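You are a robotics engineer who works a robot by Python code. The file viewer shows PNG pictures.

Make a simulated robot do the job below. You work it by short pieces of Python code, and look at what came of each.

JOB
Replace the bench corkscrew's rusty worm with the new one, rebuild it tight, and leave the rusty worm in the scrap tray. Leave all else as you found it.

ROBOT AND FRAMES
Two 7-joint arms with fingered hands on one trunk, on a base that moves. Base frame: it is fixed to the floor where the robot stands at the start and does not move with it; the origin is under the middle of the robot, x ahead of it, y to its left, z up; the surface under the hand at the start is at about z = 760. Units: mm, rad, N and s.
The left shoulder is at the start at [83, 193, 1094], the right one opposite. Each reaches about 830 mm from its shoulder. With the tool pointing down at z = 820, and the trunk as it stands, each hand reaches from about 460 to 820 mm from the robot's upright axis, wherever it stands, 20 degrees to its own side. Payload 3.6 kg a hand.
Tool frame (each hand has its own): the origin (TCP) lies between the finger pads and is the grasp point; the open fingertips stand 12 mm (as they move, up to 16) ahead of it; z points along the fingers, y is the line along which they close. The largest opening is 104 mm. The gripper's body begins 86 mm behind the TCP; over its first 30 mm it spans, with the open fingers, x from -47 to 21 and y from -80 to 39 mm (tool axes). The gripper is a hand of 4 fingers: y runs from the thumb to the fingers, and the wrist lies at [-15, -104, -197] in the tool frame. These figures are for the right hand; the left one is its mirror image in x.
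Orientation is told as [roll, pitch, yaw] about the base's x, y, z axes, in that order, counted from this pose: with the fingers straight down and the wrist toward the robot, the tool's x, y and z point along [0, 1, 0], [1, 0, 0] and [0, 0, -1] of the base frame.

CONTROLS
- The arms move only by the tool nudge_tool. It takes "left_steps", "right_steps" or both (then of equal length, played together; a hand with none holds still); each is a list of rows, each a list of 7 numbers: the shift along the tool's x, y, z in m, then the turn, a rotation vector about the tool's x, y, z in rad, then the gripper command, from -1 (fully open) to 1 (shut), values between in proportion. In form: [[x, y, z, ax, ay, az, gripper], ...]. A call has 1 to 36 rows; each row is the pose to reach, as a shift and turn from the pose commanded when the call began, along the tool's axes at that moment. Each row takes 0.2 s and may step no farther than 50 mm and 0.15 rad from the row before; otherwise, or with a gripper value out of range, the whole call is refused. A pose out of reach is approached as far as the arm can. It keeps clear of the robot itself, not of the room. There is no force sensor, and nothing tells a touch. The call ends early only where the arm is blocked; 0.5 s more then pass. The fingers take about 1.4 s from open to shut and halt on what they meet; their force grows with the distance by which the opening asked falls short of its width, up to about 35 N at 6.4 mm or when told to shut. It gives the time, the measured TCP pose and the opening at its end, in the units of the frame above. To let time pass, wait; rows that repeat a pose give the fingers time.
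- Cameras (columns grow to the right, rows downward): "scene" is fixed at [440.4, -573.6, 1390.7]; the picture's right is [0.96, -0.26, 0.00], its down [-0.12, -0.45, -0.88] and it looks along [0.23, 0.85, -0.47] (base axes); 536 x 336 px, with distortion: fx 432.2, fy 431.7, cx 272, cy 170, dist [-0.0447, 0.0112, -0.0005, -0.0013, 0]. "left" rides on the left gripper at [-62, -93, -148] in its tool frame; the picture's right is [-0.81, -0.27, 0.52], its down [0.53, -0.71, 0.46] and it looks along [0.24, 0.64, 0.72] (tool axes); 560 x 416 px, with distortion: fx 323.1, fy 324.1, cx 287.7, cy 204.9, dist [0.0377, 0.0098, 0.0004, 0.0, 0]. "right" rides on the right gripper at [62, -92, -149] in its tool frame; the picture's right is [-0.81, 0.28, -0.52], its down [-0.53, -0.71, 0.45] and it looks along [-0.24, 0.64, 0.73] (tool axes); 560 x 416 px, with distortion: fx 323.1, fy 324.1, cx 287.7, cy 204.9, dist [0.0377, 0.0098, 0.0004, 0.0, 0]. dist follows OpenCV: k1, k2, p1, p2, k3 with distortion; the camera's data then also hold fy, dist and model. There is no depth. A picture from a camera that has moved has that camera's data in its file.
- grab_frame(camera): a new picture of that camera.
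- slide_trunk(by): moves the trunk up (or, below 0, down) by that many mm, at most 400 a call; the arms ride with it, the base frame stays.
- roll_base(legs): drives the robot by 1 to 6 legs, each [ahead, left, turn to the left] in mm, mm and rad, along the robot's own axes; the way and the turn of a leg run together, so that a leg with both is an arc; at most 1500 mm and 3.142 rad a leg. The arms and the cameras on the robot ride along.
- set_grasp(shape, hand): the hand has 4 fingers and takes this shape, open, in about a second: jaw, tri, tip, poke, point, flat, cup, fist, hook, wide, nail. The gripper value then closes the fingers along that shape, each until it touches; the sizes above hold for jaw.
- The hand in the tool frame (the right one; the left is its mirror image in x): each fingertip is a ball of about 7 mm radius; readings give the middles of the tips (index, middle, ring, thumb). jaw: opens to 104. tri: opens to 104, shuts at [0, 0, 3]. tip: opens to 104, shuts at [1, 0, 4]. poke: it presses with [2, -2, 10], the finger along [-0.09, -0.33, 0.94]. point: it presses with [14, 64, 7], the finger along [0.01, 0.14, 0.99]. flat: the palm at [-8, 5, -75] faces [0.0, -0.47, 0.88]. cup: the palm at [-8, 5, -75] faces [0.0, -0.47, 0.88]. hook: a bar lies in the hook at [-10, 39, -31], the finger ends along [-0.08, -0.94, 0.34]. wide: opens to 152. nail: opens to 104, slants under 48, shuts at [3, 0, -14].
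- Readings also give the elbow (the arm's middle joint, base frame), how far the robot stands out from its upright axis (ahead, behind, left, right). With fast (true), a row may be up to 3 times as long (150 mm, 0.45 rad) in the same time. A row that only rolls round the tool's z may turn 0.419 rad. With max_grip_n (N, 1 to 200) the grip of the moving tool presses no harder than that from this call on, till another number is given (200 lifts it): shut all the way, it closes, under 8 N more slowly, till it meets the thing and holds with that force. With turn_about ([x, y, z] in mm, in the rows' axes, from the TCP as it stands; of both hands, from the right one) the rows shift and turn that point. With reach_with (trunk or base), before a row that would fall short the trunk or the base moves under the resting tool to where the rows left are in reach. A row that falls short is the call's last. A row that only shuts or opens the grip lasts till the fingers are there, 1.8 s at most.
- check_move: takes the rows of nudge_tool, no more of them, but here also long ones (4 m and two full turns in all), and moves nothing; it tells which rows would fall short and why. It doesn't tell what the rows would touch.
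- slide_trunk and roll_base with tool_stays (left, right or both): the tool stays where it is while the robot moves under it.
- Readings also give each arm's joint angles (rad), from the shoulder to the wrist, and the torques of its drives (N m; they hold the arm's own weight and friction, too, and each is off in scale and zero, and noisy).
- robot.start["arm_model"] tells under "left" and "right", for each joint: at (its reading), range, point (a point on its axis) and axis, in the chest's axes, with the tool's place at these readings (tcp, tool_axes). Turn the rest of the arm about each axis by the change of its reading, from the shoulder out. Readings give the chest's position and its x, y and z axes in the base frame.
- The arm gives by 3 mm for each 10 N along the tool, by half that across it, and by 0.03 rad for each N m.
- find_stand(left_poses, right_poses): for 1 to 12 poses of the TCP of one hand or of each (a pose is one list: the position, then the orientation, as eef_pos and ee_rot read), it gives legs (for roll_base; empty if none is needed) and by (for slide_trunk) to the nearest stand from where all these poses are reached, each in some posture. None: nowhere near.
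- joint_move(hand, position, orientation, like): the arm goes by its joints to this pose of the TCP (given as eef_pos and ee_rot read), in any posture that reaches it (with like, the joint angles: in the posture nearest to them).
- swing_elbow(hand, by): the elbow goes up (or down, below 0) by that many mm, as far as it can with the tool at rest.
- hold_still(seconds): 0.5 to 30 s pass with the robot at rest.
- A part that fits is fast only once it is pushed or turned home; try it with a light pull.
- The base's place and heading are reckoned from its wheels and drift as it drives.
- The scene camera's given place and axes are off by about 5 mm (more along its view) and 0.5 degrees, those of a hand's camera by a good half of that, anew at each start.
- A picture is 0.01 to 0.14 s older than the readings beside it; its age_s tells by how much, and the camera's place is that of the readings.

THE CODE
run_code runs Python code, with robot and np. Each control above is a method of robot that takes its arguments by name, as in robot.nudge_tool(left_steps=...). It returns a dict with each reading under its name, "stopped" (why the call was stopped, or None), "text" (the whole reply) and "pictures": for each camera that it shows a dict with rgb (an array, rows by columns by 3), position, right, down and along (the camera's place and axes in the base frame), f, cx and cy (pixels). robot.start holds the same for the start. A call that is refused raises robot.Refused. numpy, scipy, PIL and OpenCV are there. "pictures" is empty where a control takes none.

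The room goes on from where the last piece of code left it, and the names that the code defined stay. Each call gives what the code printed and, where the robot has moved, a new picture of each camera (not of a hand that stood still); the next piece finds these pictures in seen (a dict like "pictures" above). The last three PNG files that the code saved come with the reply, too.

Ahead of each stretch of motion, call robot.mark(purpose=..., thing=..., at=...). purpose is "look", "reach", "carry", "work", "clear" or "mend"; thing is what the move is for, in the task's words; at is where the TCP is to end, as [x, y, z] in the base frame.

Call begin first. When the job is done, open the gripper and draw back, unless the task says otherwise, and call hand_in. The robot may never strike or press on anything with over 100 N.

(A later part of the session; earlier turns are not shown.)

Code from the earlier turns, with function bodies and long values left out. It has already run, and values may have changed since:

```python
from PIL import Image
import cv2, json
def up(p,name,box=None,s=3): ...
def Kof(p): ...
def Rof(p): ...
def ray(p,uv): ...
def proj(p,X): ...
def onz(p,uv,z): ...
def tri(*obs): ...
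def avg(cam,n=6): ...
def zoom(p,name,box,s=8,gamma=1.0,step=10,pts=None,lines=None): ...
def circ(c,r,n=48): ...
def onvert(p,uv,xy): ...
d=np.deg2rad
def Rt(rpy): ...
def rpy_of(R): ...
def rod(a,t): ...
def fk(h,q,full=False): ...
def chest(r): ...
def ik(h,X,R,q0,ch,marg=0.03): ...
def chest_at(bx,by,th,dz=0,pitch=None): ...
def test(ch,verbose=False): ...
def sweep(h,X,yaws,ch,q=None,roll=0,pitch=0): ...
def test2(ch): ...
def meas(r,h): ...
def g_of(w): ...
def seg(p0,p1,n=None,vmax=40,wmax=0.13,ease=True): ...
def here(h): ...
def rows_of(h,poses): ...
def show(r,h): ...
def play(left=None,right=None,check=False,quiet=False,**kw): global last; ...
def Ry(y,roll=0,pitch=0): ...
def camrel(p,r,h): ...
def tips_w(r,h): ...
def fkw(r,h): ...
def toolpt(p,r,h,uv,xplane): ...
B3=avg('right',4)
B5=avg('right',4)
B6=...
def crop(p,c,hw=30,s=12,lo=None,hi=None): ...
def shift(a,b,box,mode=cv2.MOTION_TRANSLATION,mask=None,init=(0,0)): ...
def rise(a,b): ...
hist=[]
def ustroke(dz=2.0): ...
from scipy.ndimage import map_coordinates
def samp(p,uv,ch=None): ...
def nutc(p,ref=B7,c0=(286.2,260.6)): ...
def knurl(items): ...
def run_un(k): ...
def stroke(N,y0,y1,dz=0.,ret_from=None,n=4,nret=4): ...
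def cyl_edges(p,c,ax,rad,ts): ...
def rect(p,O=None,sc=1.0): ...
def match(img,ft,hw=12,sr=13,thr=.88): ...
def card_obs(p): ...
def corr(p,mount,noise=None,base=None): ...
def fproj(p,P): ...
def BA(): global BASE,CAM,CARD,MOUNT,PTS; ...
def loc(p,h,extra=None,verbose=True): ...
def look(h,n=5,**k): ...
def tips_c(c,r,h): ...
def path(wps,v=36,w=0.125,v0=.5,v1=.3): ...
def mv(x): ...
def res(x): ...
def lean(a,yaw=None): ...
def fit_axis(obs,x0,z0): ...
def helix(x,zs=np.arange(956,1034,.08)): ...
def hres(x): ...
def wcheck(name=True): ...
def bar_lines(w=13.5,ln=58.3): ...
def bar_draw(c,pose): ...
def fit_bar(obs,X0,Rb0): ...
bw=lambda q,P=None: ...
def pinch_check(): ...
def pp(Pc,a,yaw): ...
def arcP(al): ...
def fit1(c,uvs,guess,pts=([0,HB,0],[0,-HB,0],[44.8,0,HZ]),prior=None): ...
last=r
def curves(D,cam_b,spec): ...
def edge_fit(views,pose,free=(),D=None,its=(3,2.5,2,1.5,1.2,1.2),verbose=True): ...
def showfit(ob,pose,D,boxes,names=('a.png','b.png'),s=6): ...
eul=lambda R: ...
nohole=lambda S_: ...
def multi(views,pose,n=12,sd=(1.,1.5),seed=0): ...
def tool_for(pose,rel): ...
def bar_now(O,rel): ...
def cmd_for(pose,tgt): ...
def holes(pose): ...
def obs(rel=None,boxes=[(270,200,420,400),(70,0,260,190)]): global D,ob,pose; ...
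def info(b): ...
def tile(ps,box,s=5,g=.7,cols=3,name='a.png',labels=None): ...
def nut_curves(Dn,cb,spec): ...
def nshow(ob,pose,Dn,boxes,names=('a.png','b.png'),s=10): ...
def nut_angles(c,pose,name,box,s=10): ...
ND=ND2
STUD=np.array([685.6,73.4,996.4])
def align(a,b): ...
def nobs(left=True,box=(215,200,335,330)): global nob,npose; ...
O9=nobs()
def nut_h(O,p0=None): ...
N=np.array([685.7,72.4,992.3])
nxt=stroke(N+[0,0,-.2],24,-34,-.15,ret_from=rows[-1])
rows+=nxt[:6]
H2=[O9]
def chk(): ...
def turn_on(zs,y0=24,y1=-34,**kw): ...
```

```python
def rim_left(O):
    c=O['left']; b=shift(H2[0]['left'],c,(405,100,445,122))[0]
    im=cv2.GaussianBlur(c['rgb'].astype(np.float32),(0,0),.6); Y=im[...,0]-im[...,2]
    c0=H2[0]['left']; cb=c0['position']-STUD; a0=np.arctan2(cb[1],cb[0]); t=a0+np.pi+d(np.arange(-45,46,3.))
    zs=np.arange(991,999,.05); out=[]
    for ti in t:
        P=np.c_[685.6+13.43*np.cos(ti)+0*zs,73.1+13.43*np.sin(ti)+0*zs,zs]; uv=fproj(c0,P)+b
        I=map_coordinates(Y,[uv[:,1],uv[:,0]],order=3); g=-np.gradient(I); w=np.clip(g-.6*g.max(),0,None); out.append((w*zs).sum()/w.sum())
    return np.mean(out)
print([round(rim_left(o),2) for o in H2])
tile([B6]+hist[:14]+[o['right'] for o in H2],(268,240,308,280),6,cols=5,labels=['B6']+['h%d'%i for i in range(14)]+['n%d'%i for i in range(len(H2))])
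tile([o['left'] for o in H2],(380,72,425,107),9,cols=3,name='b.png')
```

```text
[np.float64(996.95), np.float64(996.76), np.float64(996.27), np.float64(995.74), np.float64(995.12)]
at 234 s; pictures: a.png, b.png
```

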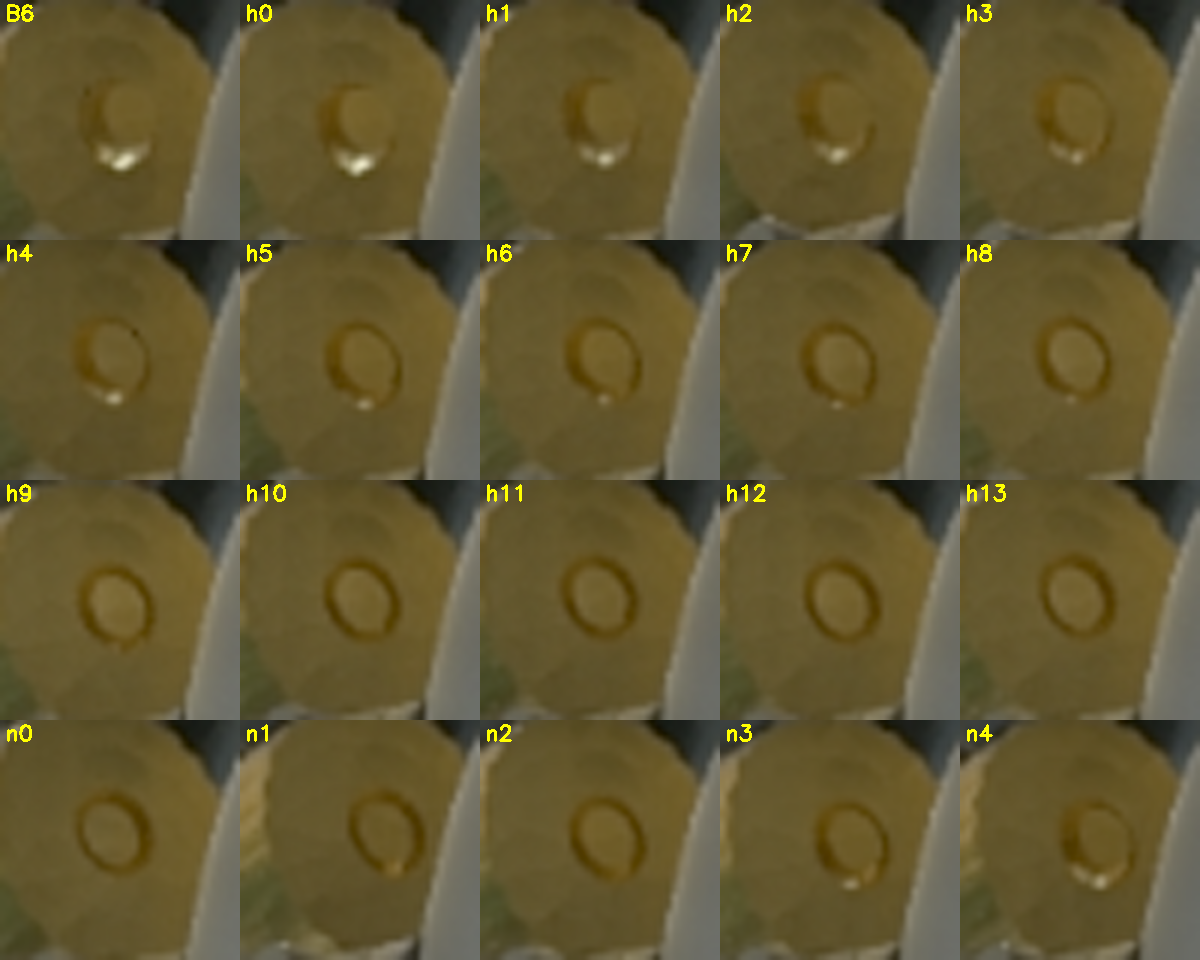

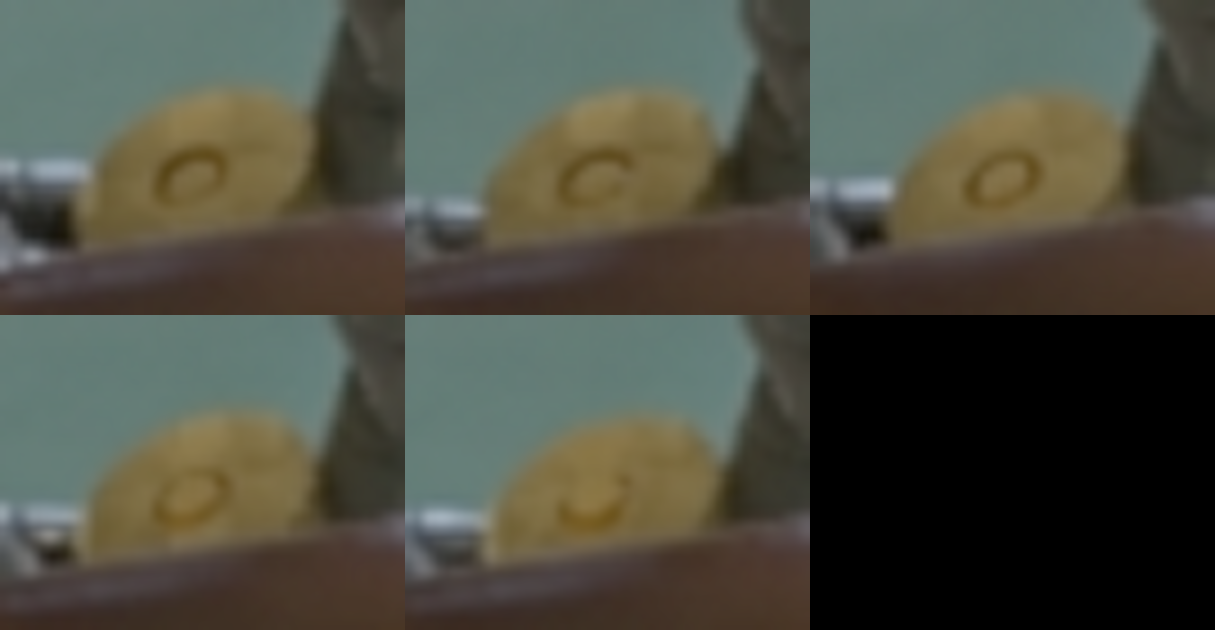

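```python
def chk():
    O={h:look(h,n=10,verbose=False) for h in('left','right')}; H2.append(O)
    print('rim',[round(float(rim_left(o)),2) for o in H2])
    tile([B5,B6,hist[0]]+[o['right'] for o in H2[-3:]],(235,215,325,315),5,name='a.png',labels=['B5','B6','h0','-2','prev','now'])
    return O
r=turn_on([992.9,992.7,992.5],max_grip_n=8)
O=chk()
r=turn_on([992.4,992.2],max_grip_n=8)
O=chk()
```

```text
right t 246.0 pos [684.   72.5 990.9] rpy deg [ 0.11 -0.52 24.01] w 21.6 | err [-1.9 -0.1 -1.6] [ 0.31 -0.42  0.01]
   q [2.384, 0.393, -1.585, 1.716, -1.871, 1.225, -2.15] tq [16.55, -0.23, 7.81, -3.71, -0.39, -0.17, 0.02] tips [[8.5, 17.5, 4.6], [-9.1, 18.3, 3.8], [-25.5, -7.4, -59.6], [-1.0, -16.8, 2.8]] elbow [494.5, -256.7, 1167.0]
rim [996.95, 996.76, 996.27, 995.74, 995.12, 994.52]
right t 254.3 pos [684.2  72.3 990.9] rpy deg [-0.23 -0.34 24.06] w 19.6 | err [-1.7 -0.3 -1.3] [-0.07 -0.41  0.06]
   q [2.41, 0.387, -1.599, 1.71, -1.854, 1.222, -2.152] tq [16.66, 0.35, 8.06, -3.69, -0.38, -0.37, 0.06] tips [[8.5, 17.5, 4.6], [-9.1, 18.3, 3.8], [-25.1, -6.7, -61.2], [-1.0, -16.8, 2.8]] elbow [496.1, -256.1, 1168.8]
rim [996.95, 996.76, 996.27, 995.74, 995.12, 994.52, 994.19]
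at 254 s; pictures: scene, a.png
```

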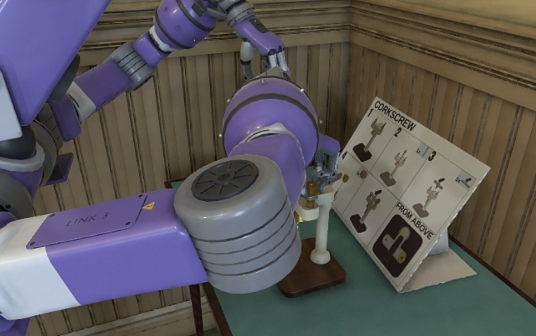

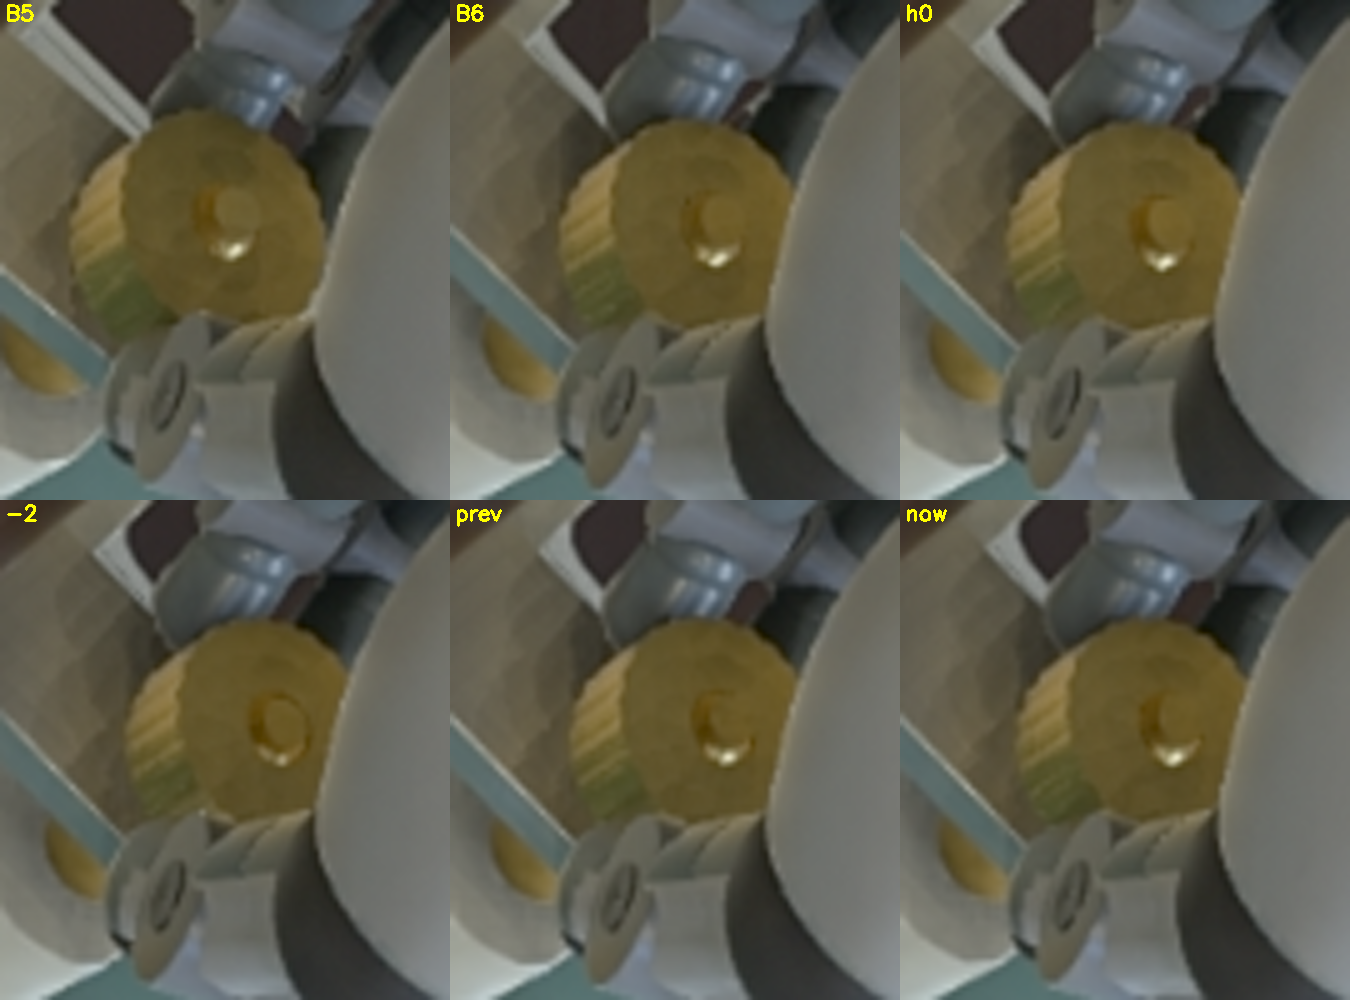

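```python
ENDS=[]
def one(z,n=4,**kw):
    X,R,g=here('right')
    r=play(right=[(X,Ry(24-58*i/n),1.) for i in range(1,n+1)],**kw); ENDS.append((r,avg('right',4)))
    r=play(right=stroke(np.array([685.9,72.6,z]),24,-34)[:6],quiet=True,**kw)
    return chk()
for z in (992.0,991.8):
    O=one(z,max_grip_n=8)
```

```text
right t 255.5 pos [683.8  73.  990.7] rpy deg [  0.    -0.11 -34.09] w 19.5 | err [-2.1  0.4 -1.5] [-0.06 -0.09 -0.09]
   q [2.473, 0.075, -1.674, 1.471, -1.845, 1.772, -1.225] tq [16.54, 2.22, 6.29, -3.7, 0.03, 1.17, -0.13] tips [[9.1, 16.8, 3.9], [-9.1, 18.3, 3.8], [-25.1, -4.8, -66.1], [-1.0, -16.8, 2.8]] elbow [505.4, -158.7, 1188.4]
rim [996.95, 996.76, 996.27, 995.74, 995.12, 994.52, 994.19, 994.0]
right t 260.3 pos [684.6  73.4 988.5] rpy deg [  0.    -0.23 -34.21] w 20.0 | err [-1.3  0.8 -3.5] [-0.13 -0.19 -0.21]
   q [2.473, 0.07, -1.677, 1.468, -1.847, 1.768, -1.222] tq [16.79, 1.51, 5.96, -3.69, 0.12, 1.17, -0.08] tips [[9.3, 17.2, 4.6], [-9.1, 17.9, 3.8], [-25.3, -5.0, -66.2], [1.2, -17.4, 3.6]] elbow [503.4, -156.8, 1189.3]
rim [996.95, 996.76, 996.27, 995.74, 995.12, 994.52, 994.19, 994.0, 993.48]
at 264 s; pictures: scene, right, a.png
```

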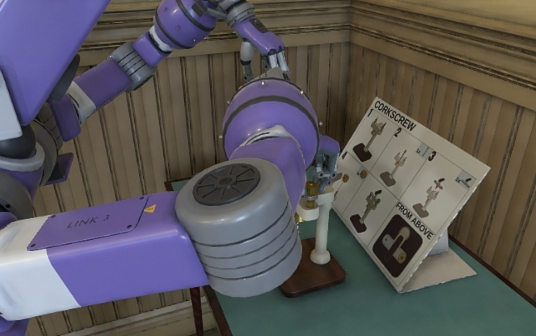

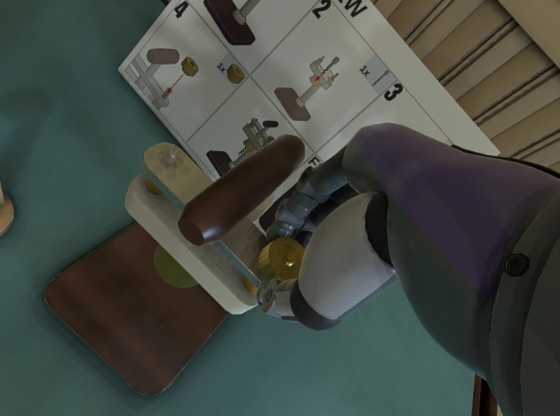

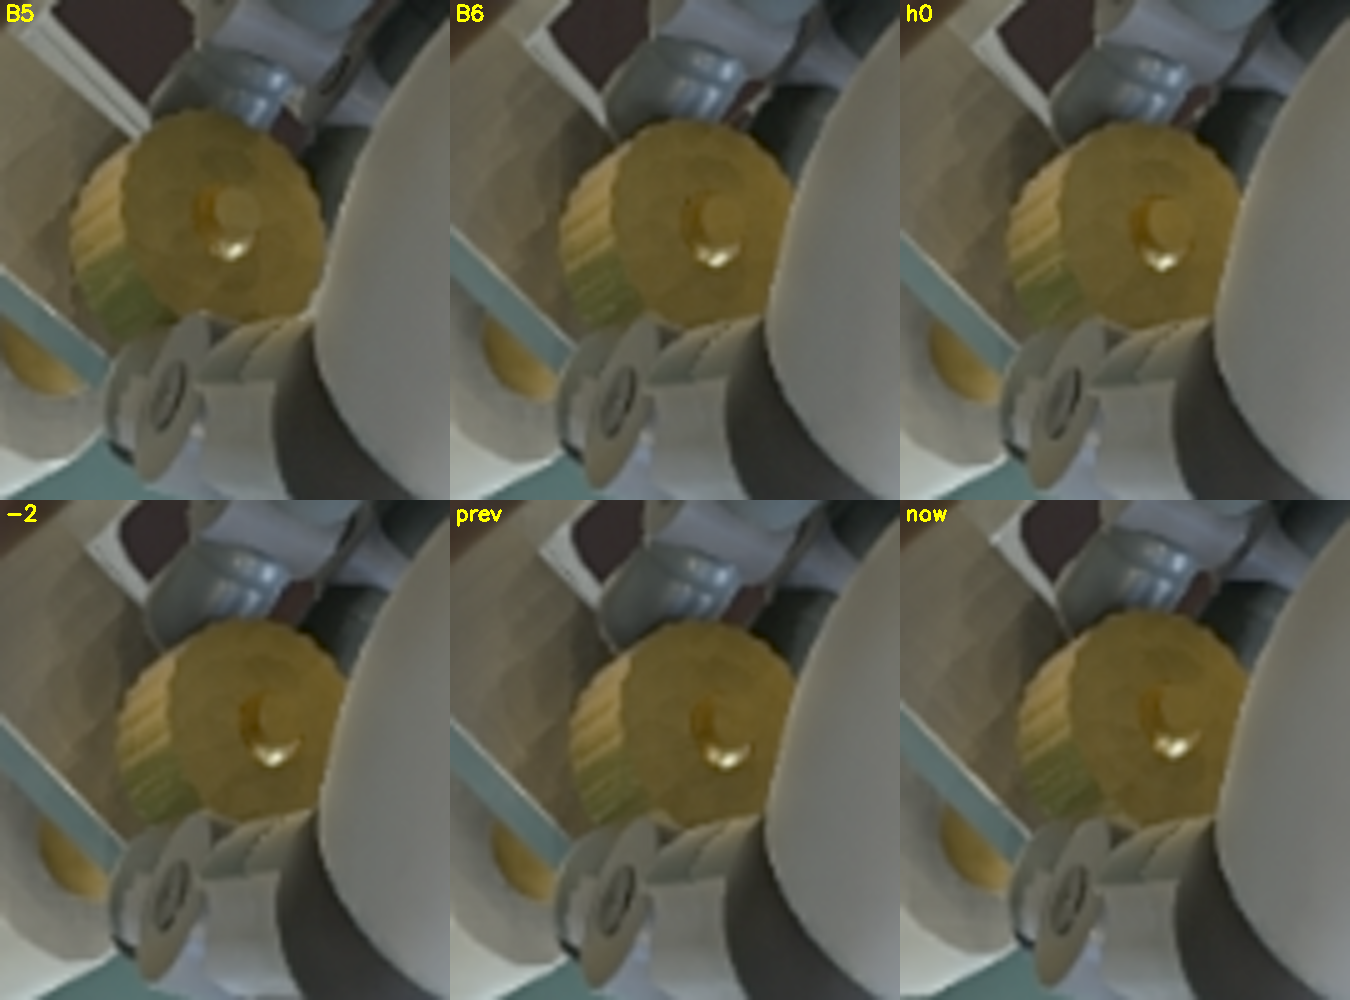

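```python
O=one(991.6,max_grip_n=12)
print(last['right_joint torques'],last['right_fingertips'])
tile([e[1] for e in ENDS],(235,215,325,315),5,name='b.png')
```

```text
right t 265.3 pos [683.1  73.  990.4] rpy deg [ -0.17   0.06 -34.21] w 21.4 | err [-2.8  0.4 -1.4] [-0.11  0.14 -0.21]
   q [2.464, 0.072, -1.674, 1.464, -1.845, 1.772, -1.225] tq [17.49, 1.51, 6.32, -4.18, -0.33, 0.99, -0.05] tips [[9.6, 17.9, 4.1], [-8.9, 16.9, 4.2], [-25.2, -4.3, -66.7], [1.7, -17.1, 1.0]] elbow [505.1, -156.8, 1189.4]
rim [996.95, 996.76, 996.27, 995.74, 995.12, 994.52, 994.19, 994.0, 993.48, 993.54]
[16.33, -0.37, 7.51, -3.43, -0.04, -0.08, -0.03] [[8.8, 15.6, 3.7], [-8.9, 18.0, 4.2], [-25.4, -7.1, -58.2], [-0.4, -17.5, 3.3]]
at 269 s; pictures: scene, a.png, b.png
```

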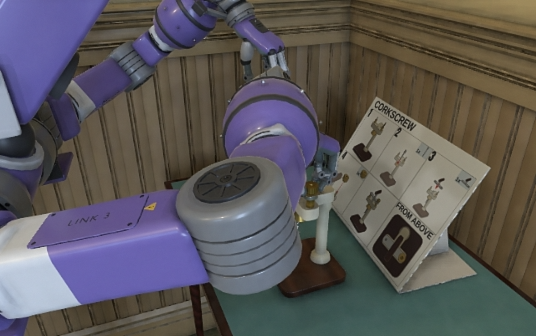

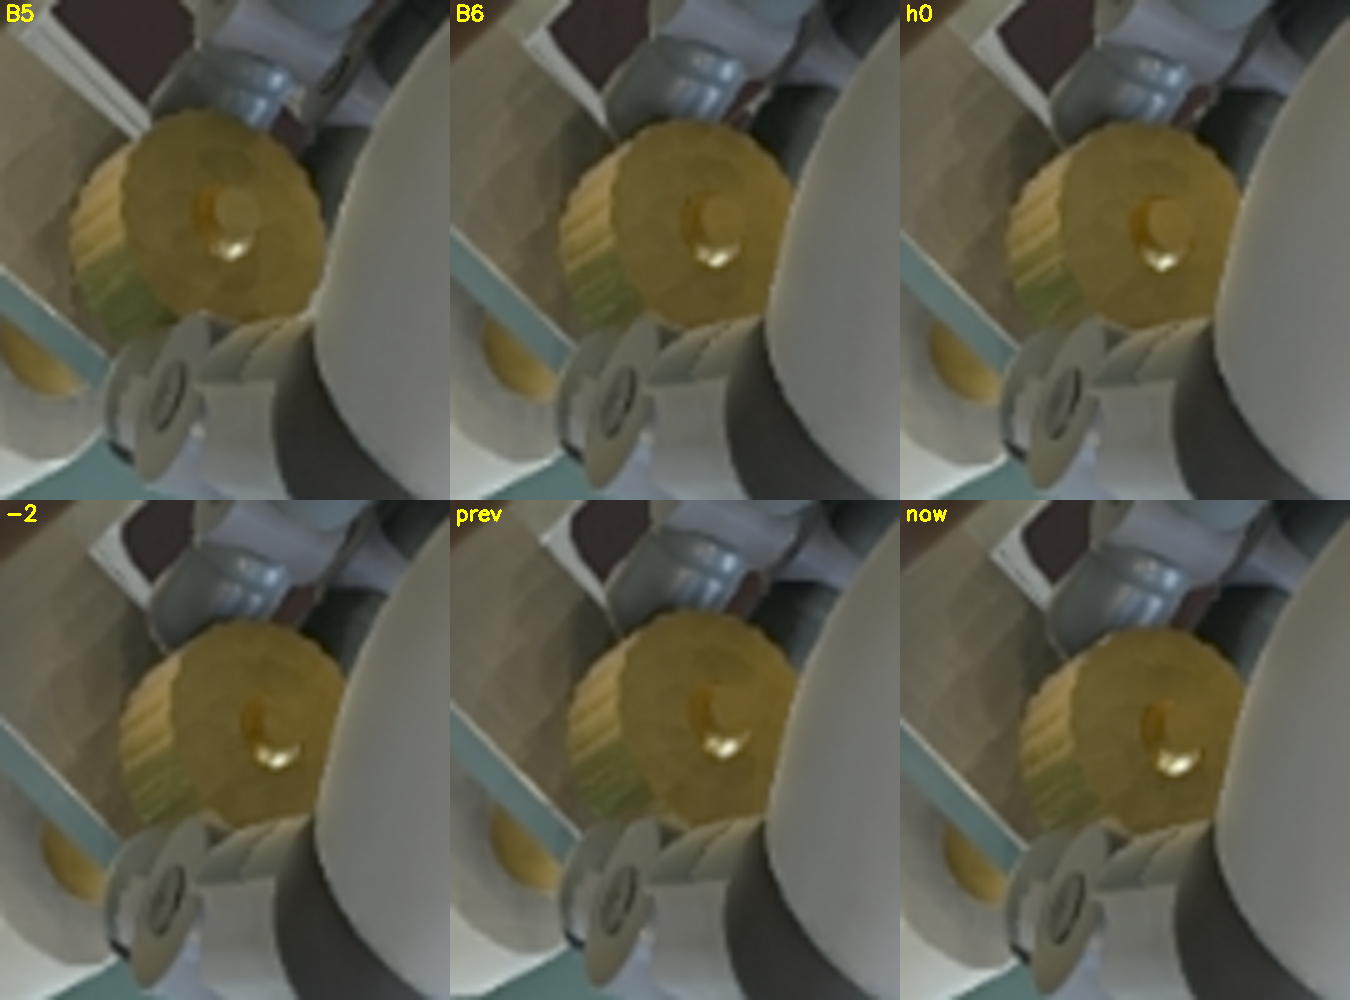

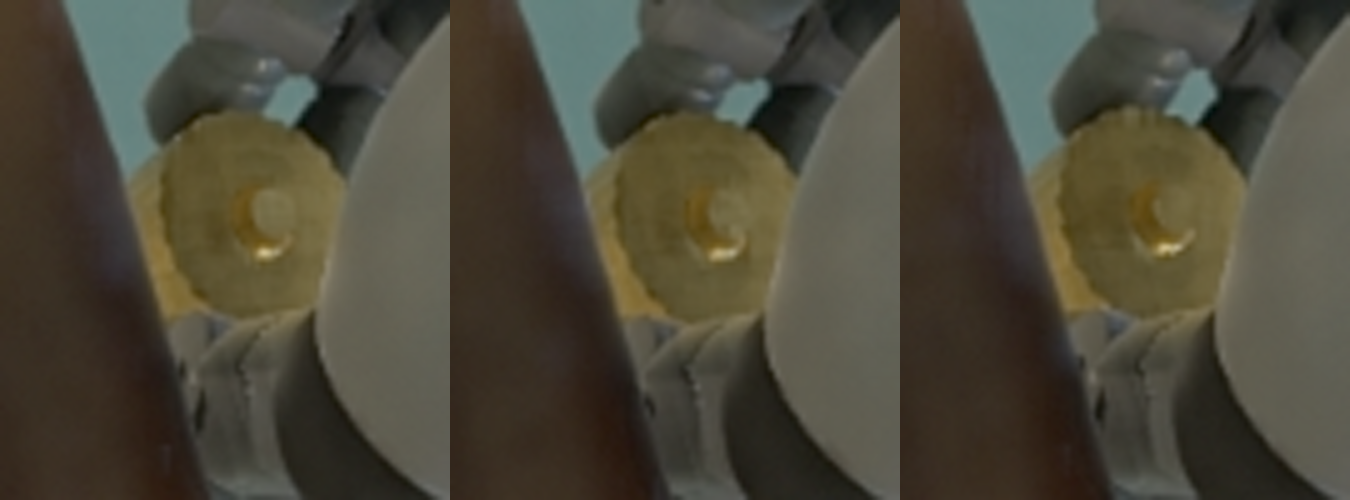

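```python
O=one(991.5,max_grip_n=12)
print(last['right_joint torques'],last['right_fingertips'])
tile([e[1] for e in ENDS[-3:]],(235,215,325,315),5,name='b.png')
```

```text
right t 270.1 pos [683.6  74.5 990. ] rpy deg [  0.52  -0.17 -33.86] w 19.3 | err [-2.3  1.9 -1.6] [ 0.33 -0.43  0.14]
   q [2.461, 0.075, -1.669, 1.475, -1.857, 1.768, -1.218] tq [16.24, 0.95, 6.04, -3.3, 0.59, 1.58, -0.17] tips [[9.1, 16.8, 4.3], [-8.9, 18.0, 4.2], [-26.8, -3.4, -66.0], [0.1, -16.9, 3.0]] elbow [503.9, -159.5, 1188.5]
rim [996.95, 996.76, 996.27, 995.74, 995.12, 994.52, 994.19, 994.0, 993.48, 993.54, 993.44]
[16.31, 0.46, 7.53, -3.46, -0.31, -0.11, 0.05] [[9.1, 16.8, 4.3], [-8.8, 19.1, 3.6], [-25.0, -7.0, -60.0], [0.1, -16.9, 3.0]]
at 274 s; pictures: scene, a.png, b.png
```

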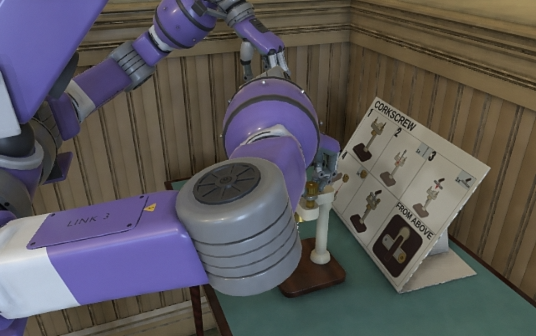

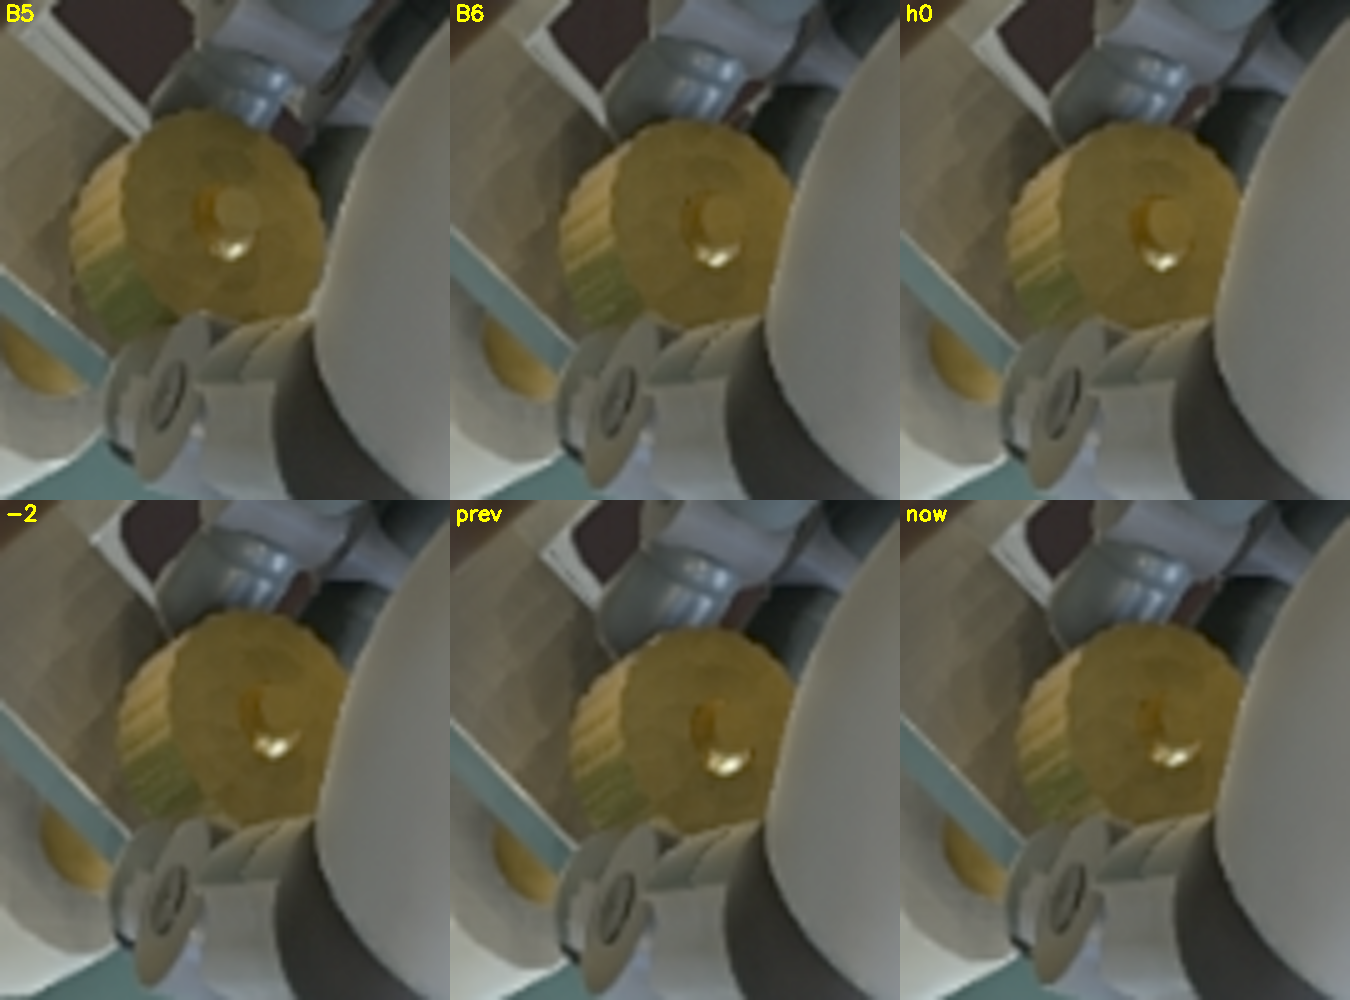

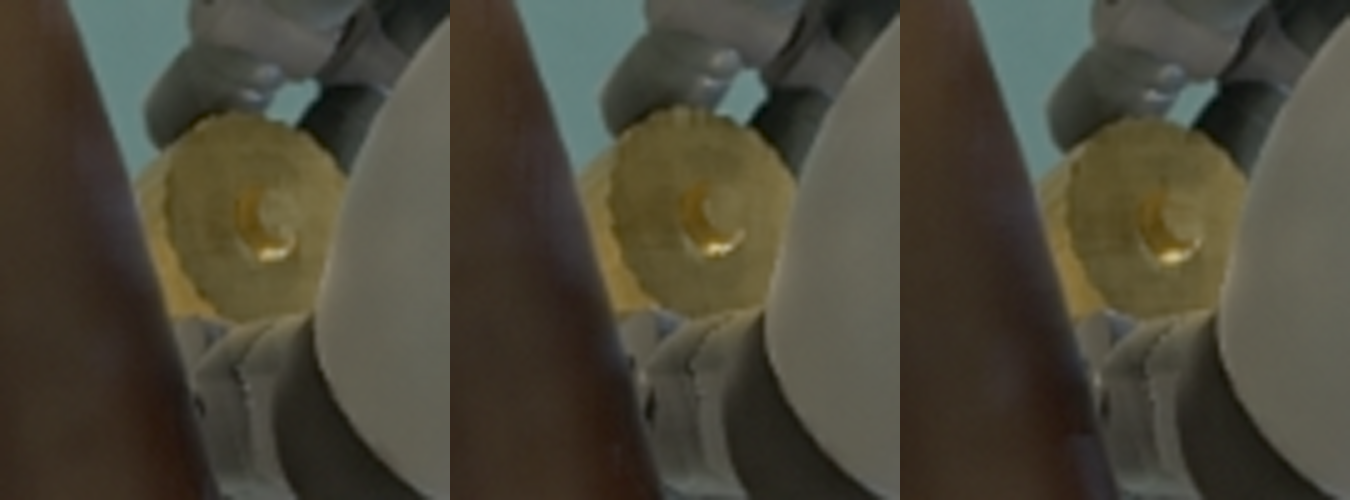

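```python
def topview(p,spec=None):
    c=loc(p,'right',verbose=False) if 'tcp' not in p else p
    Xt,Rt_=c['tcp']; X0=onz(c,(286,259),993.5)
    best=None
    for dx in(-1.5,0,1.5):
      for dy in(-1.5,0,1.5):
        X=X0+[dx,dy,0]
        im=cv2.GaussianBlur(c['rgb'].astype(np.float32),(0,0),.6)
        pz,_,o_=nut_fit([(c,[('top',-185,15)])],(X,np.eye(3)),D=ND,verbose=False,its=(2,1.5,1.2))
        cc,spec,cb,qq,nn,ok=o_[0]; e=((fproj(c,nut_curves(ND,cb,spec)[0]@pz[1].T+pz[0])-qq)*nn).sum(1); sc=np.sum(np.exp(-(e[ok]/.35)**2))
        if best is None or sc>best[0]: best=(sc,pz)
    X=onz(c,fproj(c,best[1][0][None])[0],993.5)
    g=np.arange(-16,16,.08); xx,yy=np.meshgrid(g,g)
    uv=fproj(c,np.c_[X[0]-yy.ravel(),X[1]-xx.ravel(),993.5+0*xx.ravel()])
    I=map_coordinates(c['rgb'].astype(np.float32)[...,:2].mean(2),[uv[:,1],uv[:,0]],order=3).reshape(xx.shape)
    J=np.clip(128+(I-cv2.GaussianBlur(I,(0,0),18))*22,0,255).astype(np.uint8)
    return J,c,X
TV=[topview(e[1]) for e in ENDS]+[topview(o['right']) for o in H2[-4:]]
Image.fromarray(np.vstack([np.hstack([t[0] for t in TV[:4]]),np.hstack([t[0] for t in TV[4:]])])).save('a.png')
```

```text
at 274 s; pictures: a.png
```

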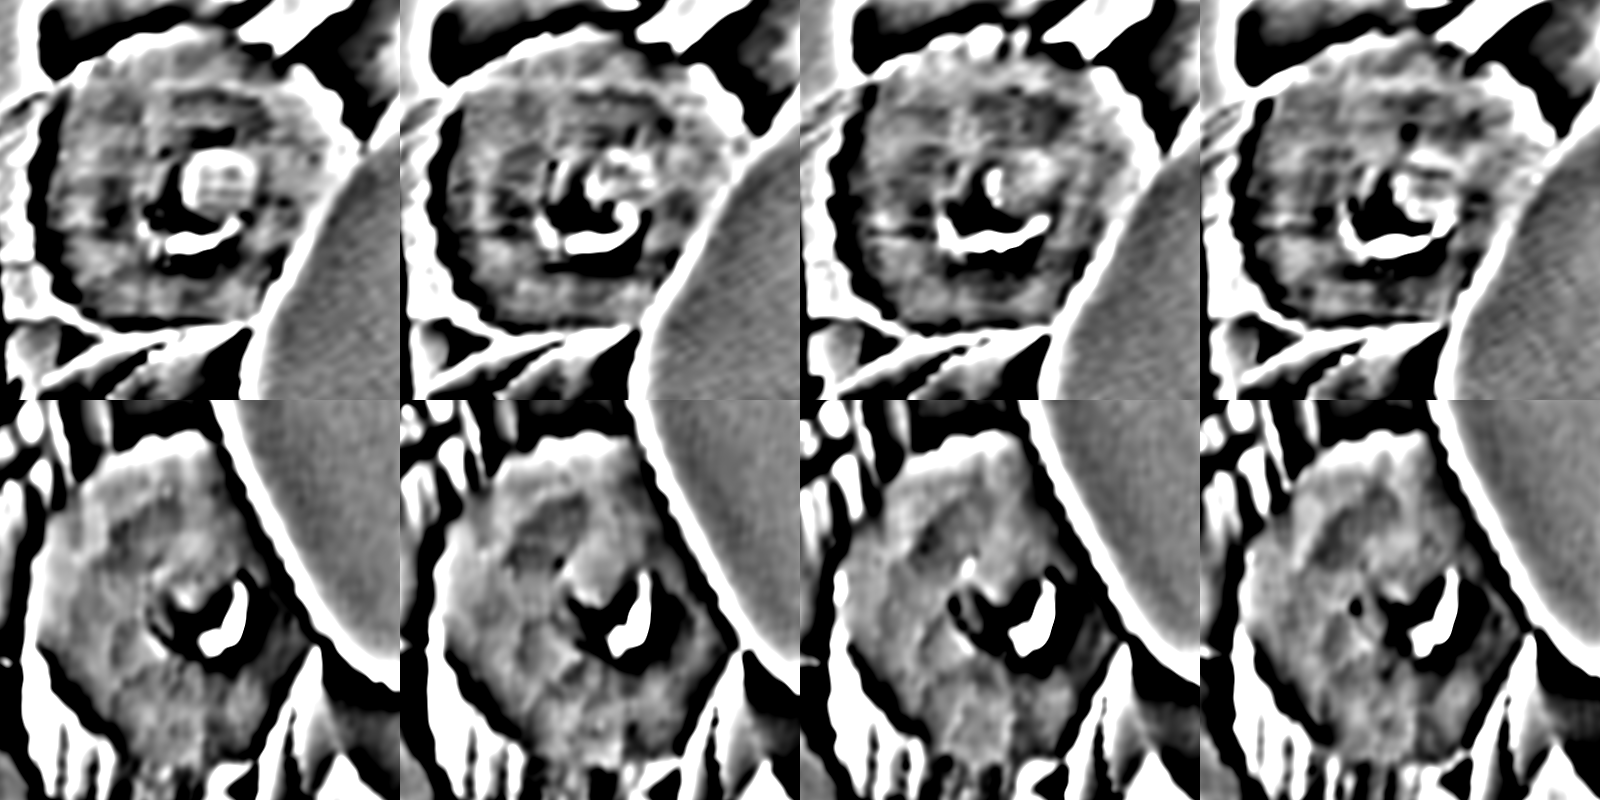

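```python
def ribs(t,rng=(-78,-5)):
    J,c,X=t; cb=c['position']-X; a0=np.rad2deg(np.arctan2(cb[1],cb[0]))%360
    th=np.arange(a0+rng[0],a0+rng[1],.2); im=c['rgb'].astype(np.float32)[...,:2].mean(2); rows=[]
    for z in np.arange(2,10.5,.25):
        uv=fproj(c,X+np.c_[13.3*np.cos(d(th)),13.3*np.sin(d(th)),-z+0*th]); rows.append(map_coordinates(im,[uv[:,1],uv[:,0]],order=3))
    I=np.array(rows); I=I-cv2.GaussianBlur(I,(0,0),sigmaX=30,sigmaY=.01); return th,I
out=[]
for t in TV[4:]+[topview(B6),topview(B5)]:
    th,I=ribs(t,(-65,15)); m=I.mean(0)*np.hanning(len(th))
    Ns=np.arange(16,60); F=np.array([(m*np.exp(-1j*n*d(th))).sum() for n in Ns]); k=np.abs(F).argmax()
    print('th0 %.1f'%th[0],'N',Ns[k],'amp %.0f'%abs(F[k]),'phase deg for N=24,28,30,32:',[round(float((-np.rad2deg(np.angle(F[Ns==n][0]))/n)%(360/n)),1) for n in(24,28,30,32)])
    out.append(cv2.resize(np.clip(128+I*14,0,255).astype(np.uint8),(1200,120)))
Image.fromarray(np.vstack(out)).save('a.png')
```

```text
th0 106.1 N 27 amp 533 phase deg for N=24,28,30,32: [12.2, 5.0, 2.2, 11.2]
th0 106.8 N 27 amp 534 phase deg for N=24,28,30,32: [1.1, 8.6, 5.6, 3.2]
th0 105.8 N 27 amp 547 phase deg for N=24,28,30,32: [2.0, 9.1, 6.0, 3.4]
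th0 106.7 N 27 amp 561 phase deg for N=24,28,30,32: [9.0, 2.7, 0.2, 9.3]
th0 103.9 N 26 amp 562 phase deg for N=24,28,30,32: [11.7, 4.4, 1.5, 10.3]
th0 101.4 N 24 amp 470 phase deg for N=24,28,30,32: [7.6, 0.4, 9.1, 5.6]
at 274 s; pictures: a.png
```

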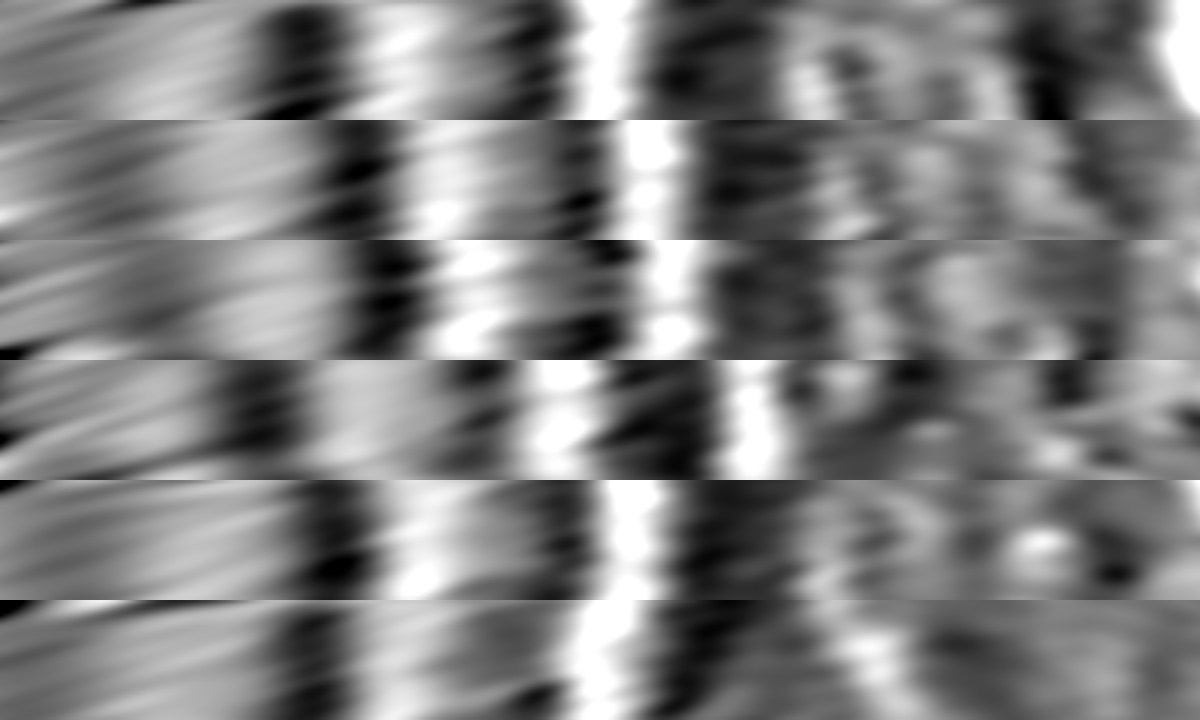

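```python
def phase(p):
    t=topview(p); th,I=ribs(t,(-60,5)); m=I.mean(0)*np.hanning(len(th)); F=(m*np.exp(-1j*24*d(th))).sum()
    return round(float((-np.rad2deg(np.angle(F))/24)%15),1),int(abs(F))
print([phase(o['right']) for o in H2[-6:]], 'orig',phase(B3))
X,R,g=here('right')
r=play(right=[(X,Ry(y),1.) for y in(19,12,5)],max_grip_n=20)
T1=avg('right',8); print(phase(T1))
tile([H2[-1]['right'],T1,B3],(235,215,325,315),5,name='a.png')
```

```text
[(6.5, 540), (2.5, 431), (12.2, 469), (1.2, 444), (2.0, 446), (9.0, 437)] orig (12.6, 105)
right t 274.9 pos [683.   73.3 989.6] rpy deg [0.11 0.06 5.16] w 21.8 | err [-2.9  0.7 -1.9] [0.11 0.07 0.16]
   q [2.452, 0.3, -1.642, 1.696, -1.908, 1.391, -1.784] tq [16.85, 1.73, 6.64, -4.54, -0.74, 0.9, 0.01] tips [[8.7, 16.0, 3.8], [-7.2, 18.1, 3.1], [-25.6, -3.4, -66.1], [-2.6, -15.9, 1.5]] elbow [497.2, -229.4, 1182.9]
(6.6, 288)
at 275 s; pictures: scene, right, a.png
```

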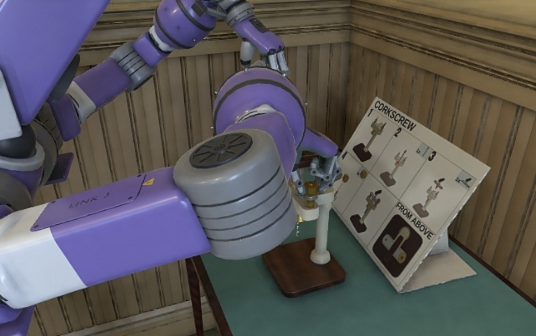

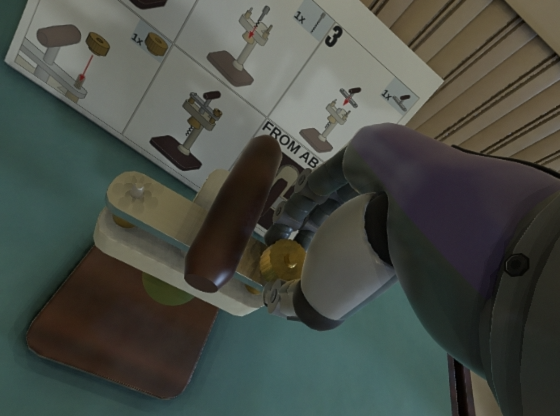

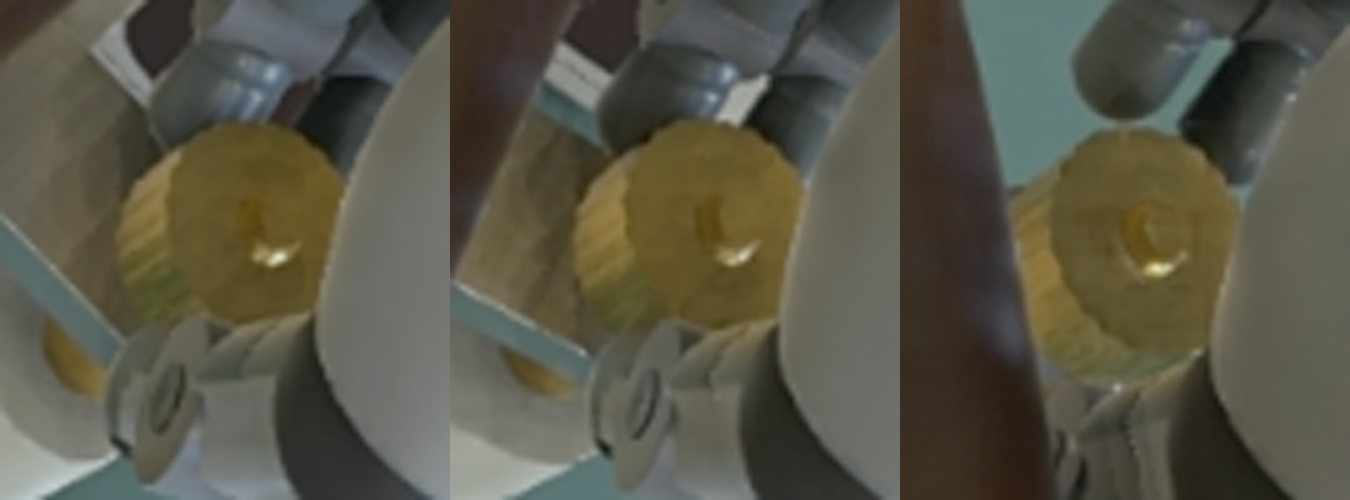

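```python
X,R,g=here('right'); TT=[T1]
for y in(-2.5,-10):
    r=play(right=[(X,Ry(y),1.)],max_grip_n=20)
    TT.append(avg('right',8)); print(y,phase(TT[-1]))
tile(TT,(235,215,325,315),5,name='a.png')
out=[]
for p in [H2[-1]['right']]+TT:
    t=topview(p); J,c,Xc=t; th=np.arange(80,190,.1); im=c['rgb'].astype(np.float32)[...,:2].mean(2); rows=[]
    for rr,z in [(r_,0) for r_ in np.arange(11,13.3,.1)]+[(13.3,z) for z in np.arange(0,12,.15)]:
        uv=fproj(c,Xc+np.c_[rr*np.cos(d(th)),rr*np.sin(d(th)),-z+0*th]); rows.append(map_coordinates(im,[uv[:,1],uv[:,0]],order=3))
    I=np.array(rows); I=I-cv2.GaussianBlur(I,(0,0),sigmaX=60,sigmaY=.01); out.append(cv2.resize(np.clip(128+I*14,0,255).astype(np.uint8),(1100,200)))
Image.fromarray(np.vstack(out)).save('b.png')
```

```text
right t 275.7 pos [682.7  73.  989.6] rpy deg [-0.11 -0.23 -2.18] w 20.1 | err [-3.2  0.4 -1.9] [-0.12 -0.22  0.32]
   q [2.463, 0.26, -1.655, 1.677, -1.915, 1.466, -1.66] tq [16.85, 2.02, 6.32, -4.68, -0.42, 0.85, 0.03] tips [[9.8, 15.8, 3.9], [-7.2, 18.1, 3.1], [-25.6, -3.4, -66.1], [-1.4, -15.1, 2.1]] elbow [497.9, -215.4, 1185.5]
-2.5 (12.0, 327)
right t 276.3 pos [683.1  73.4 989.5] rpy deg [ 0.4  -0.4  -9.51] w 20.7 | err [-2.8  0.8 -2. ] [ 0.33 -0.46  0.49]
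   q [2.47, 0.223, -1.662, 1.649, -1.911, 1.534, -1.543] tq [16.93, 2.72, 5.58, -4.51, -0.44, 1.49, -0.01] tips [[9.1, 15.6, 3.9], [-9.2, 18.1, 3.0], [-25.6, -3.4, -66.1], [-2.1, -16.3, 2.4]] elbow [498.7, -204.5, 1188.2]
-10 (6.3, 245)
at 276 s; pictures: scene, right, a.png, b.png
```

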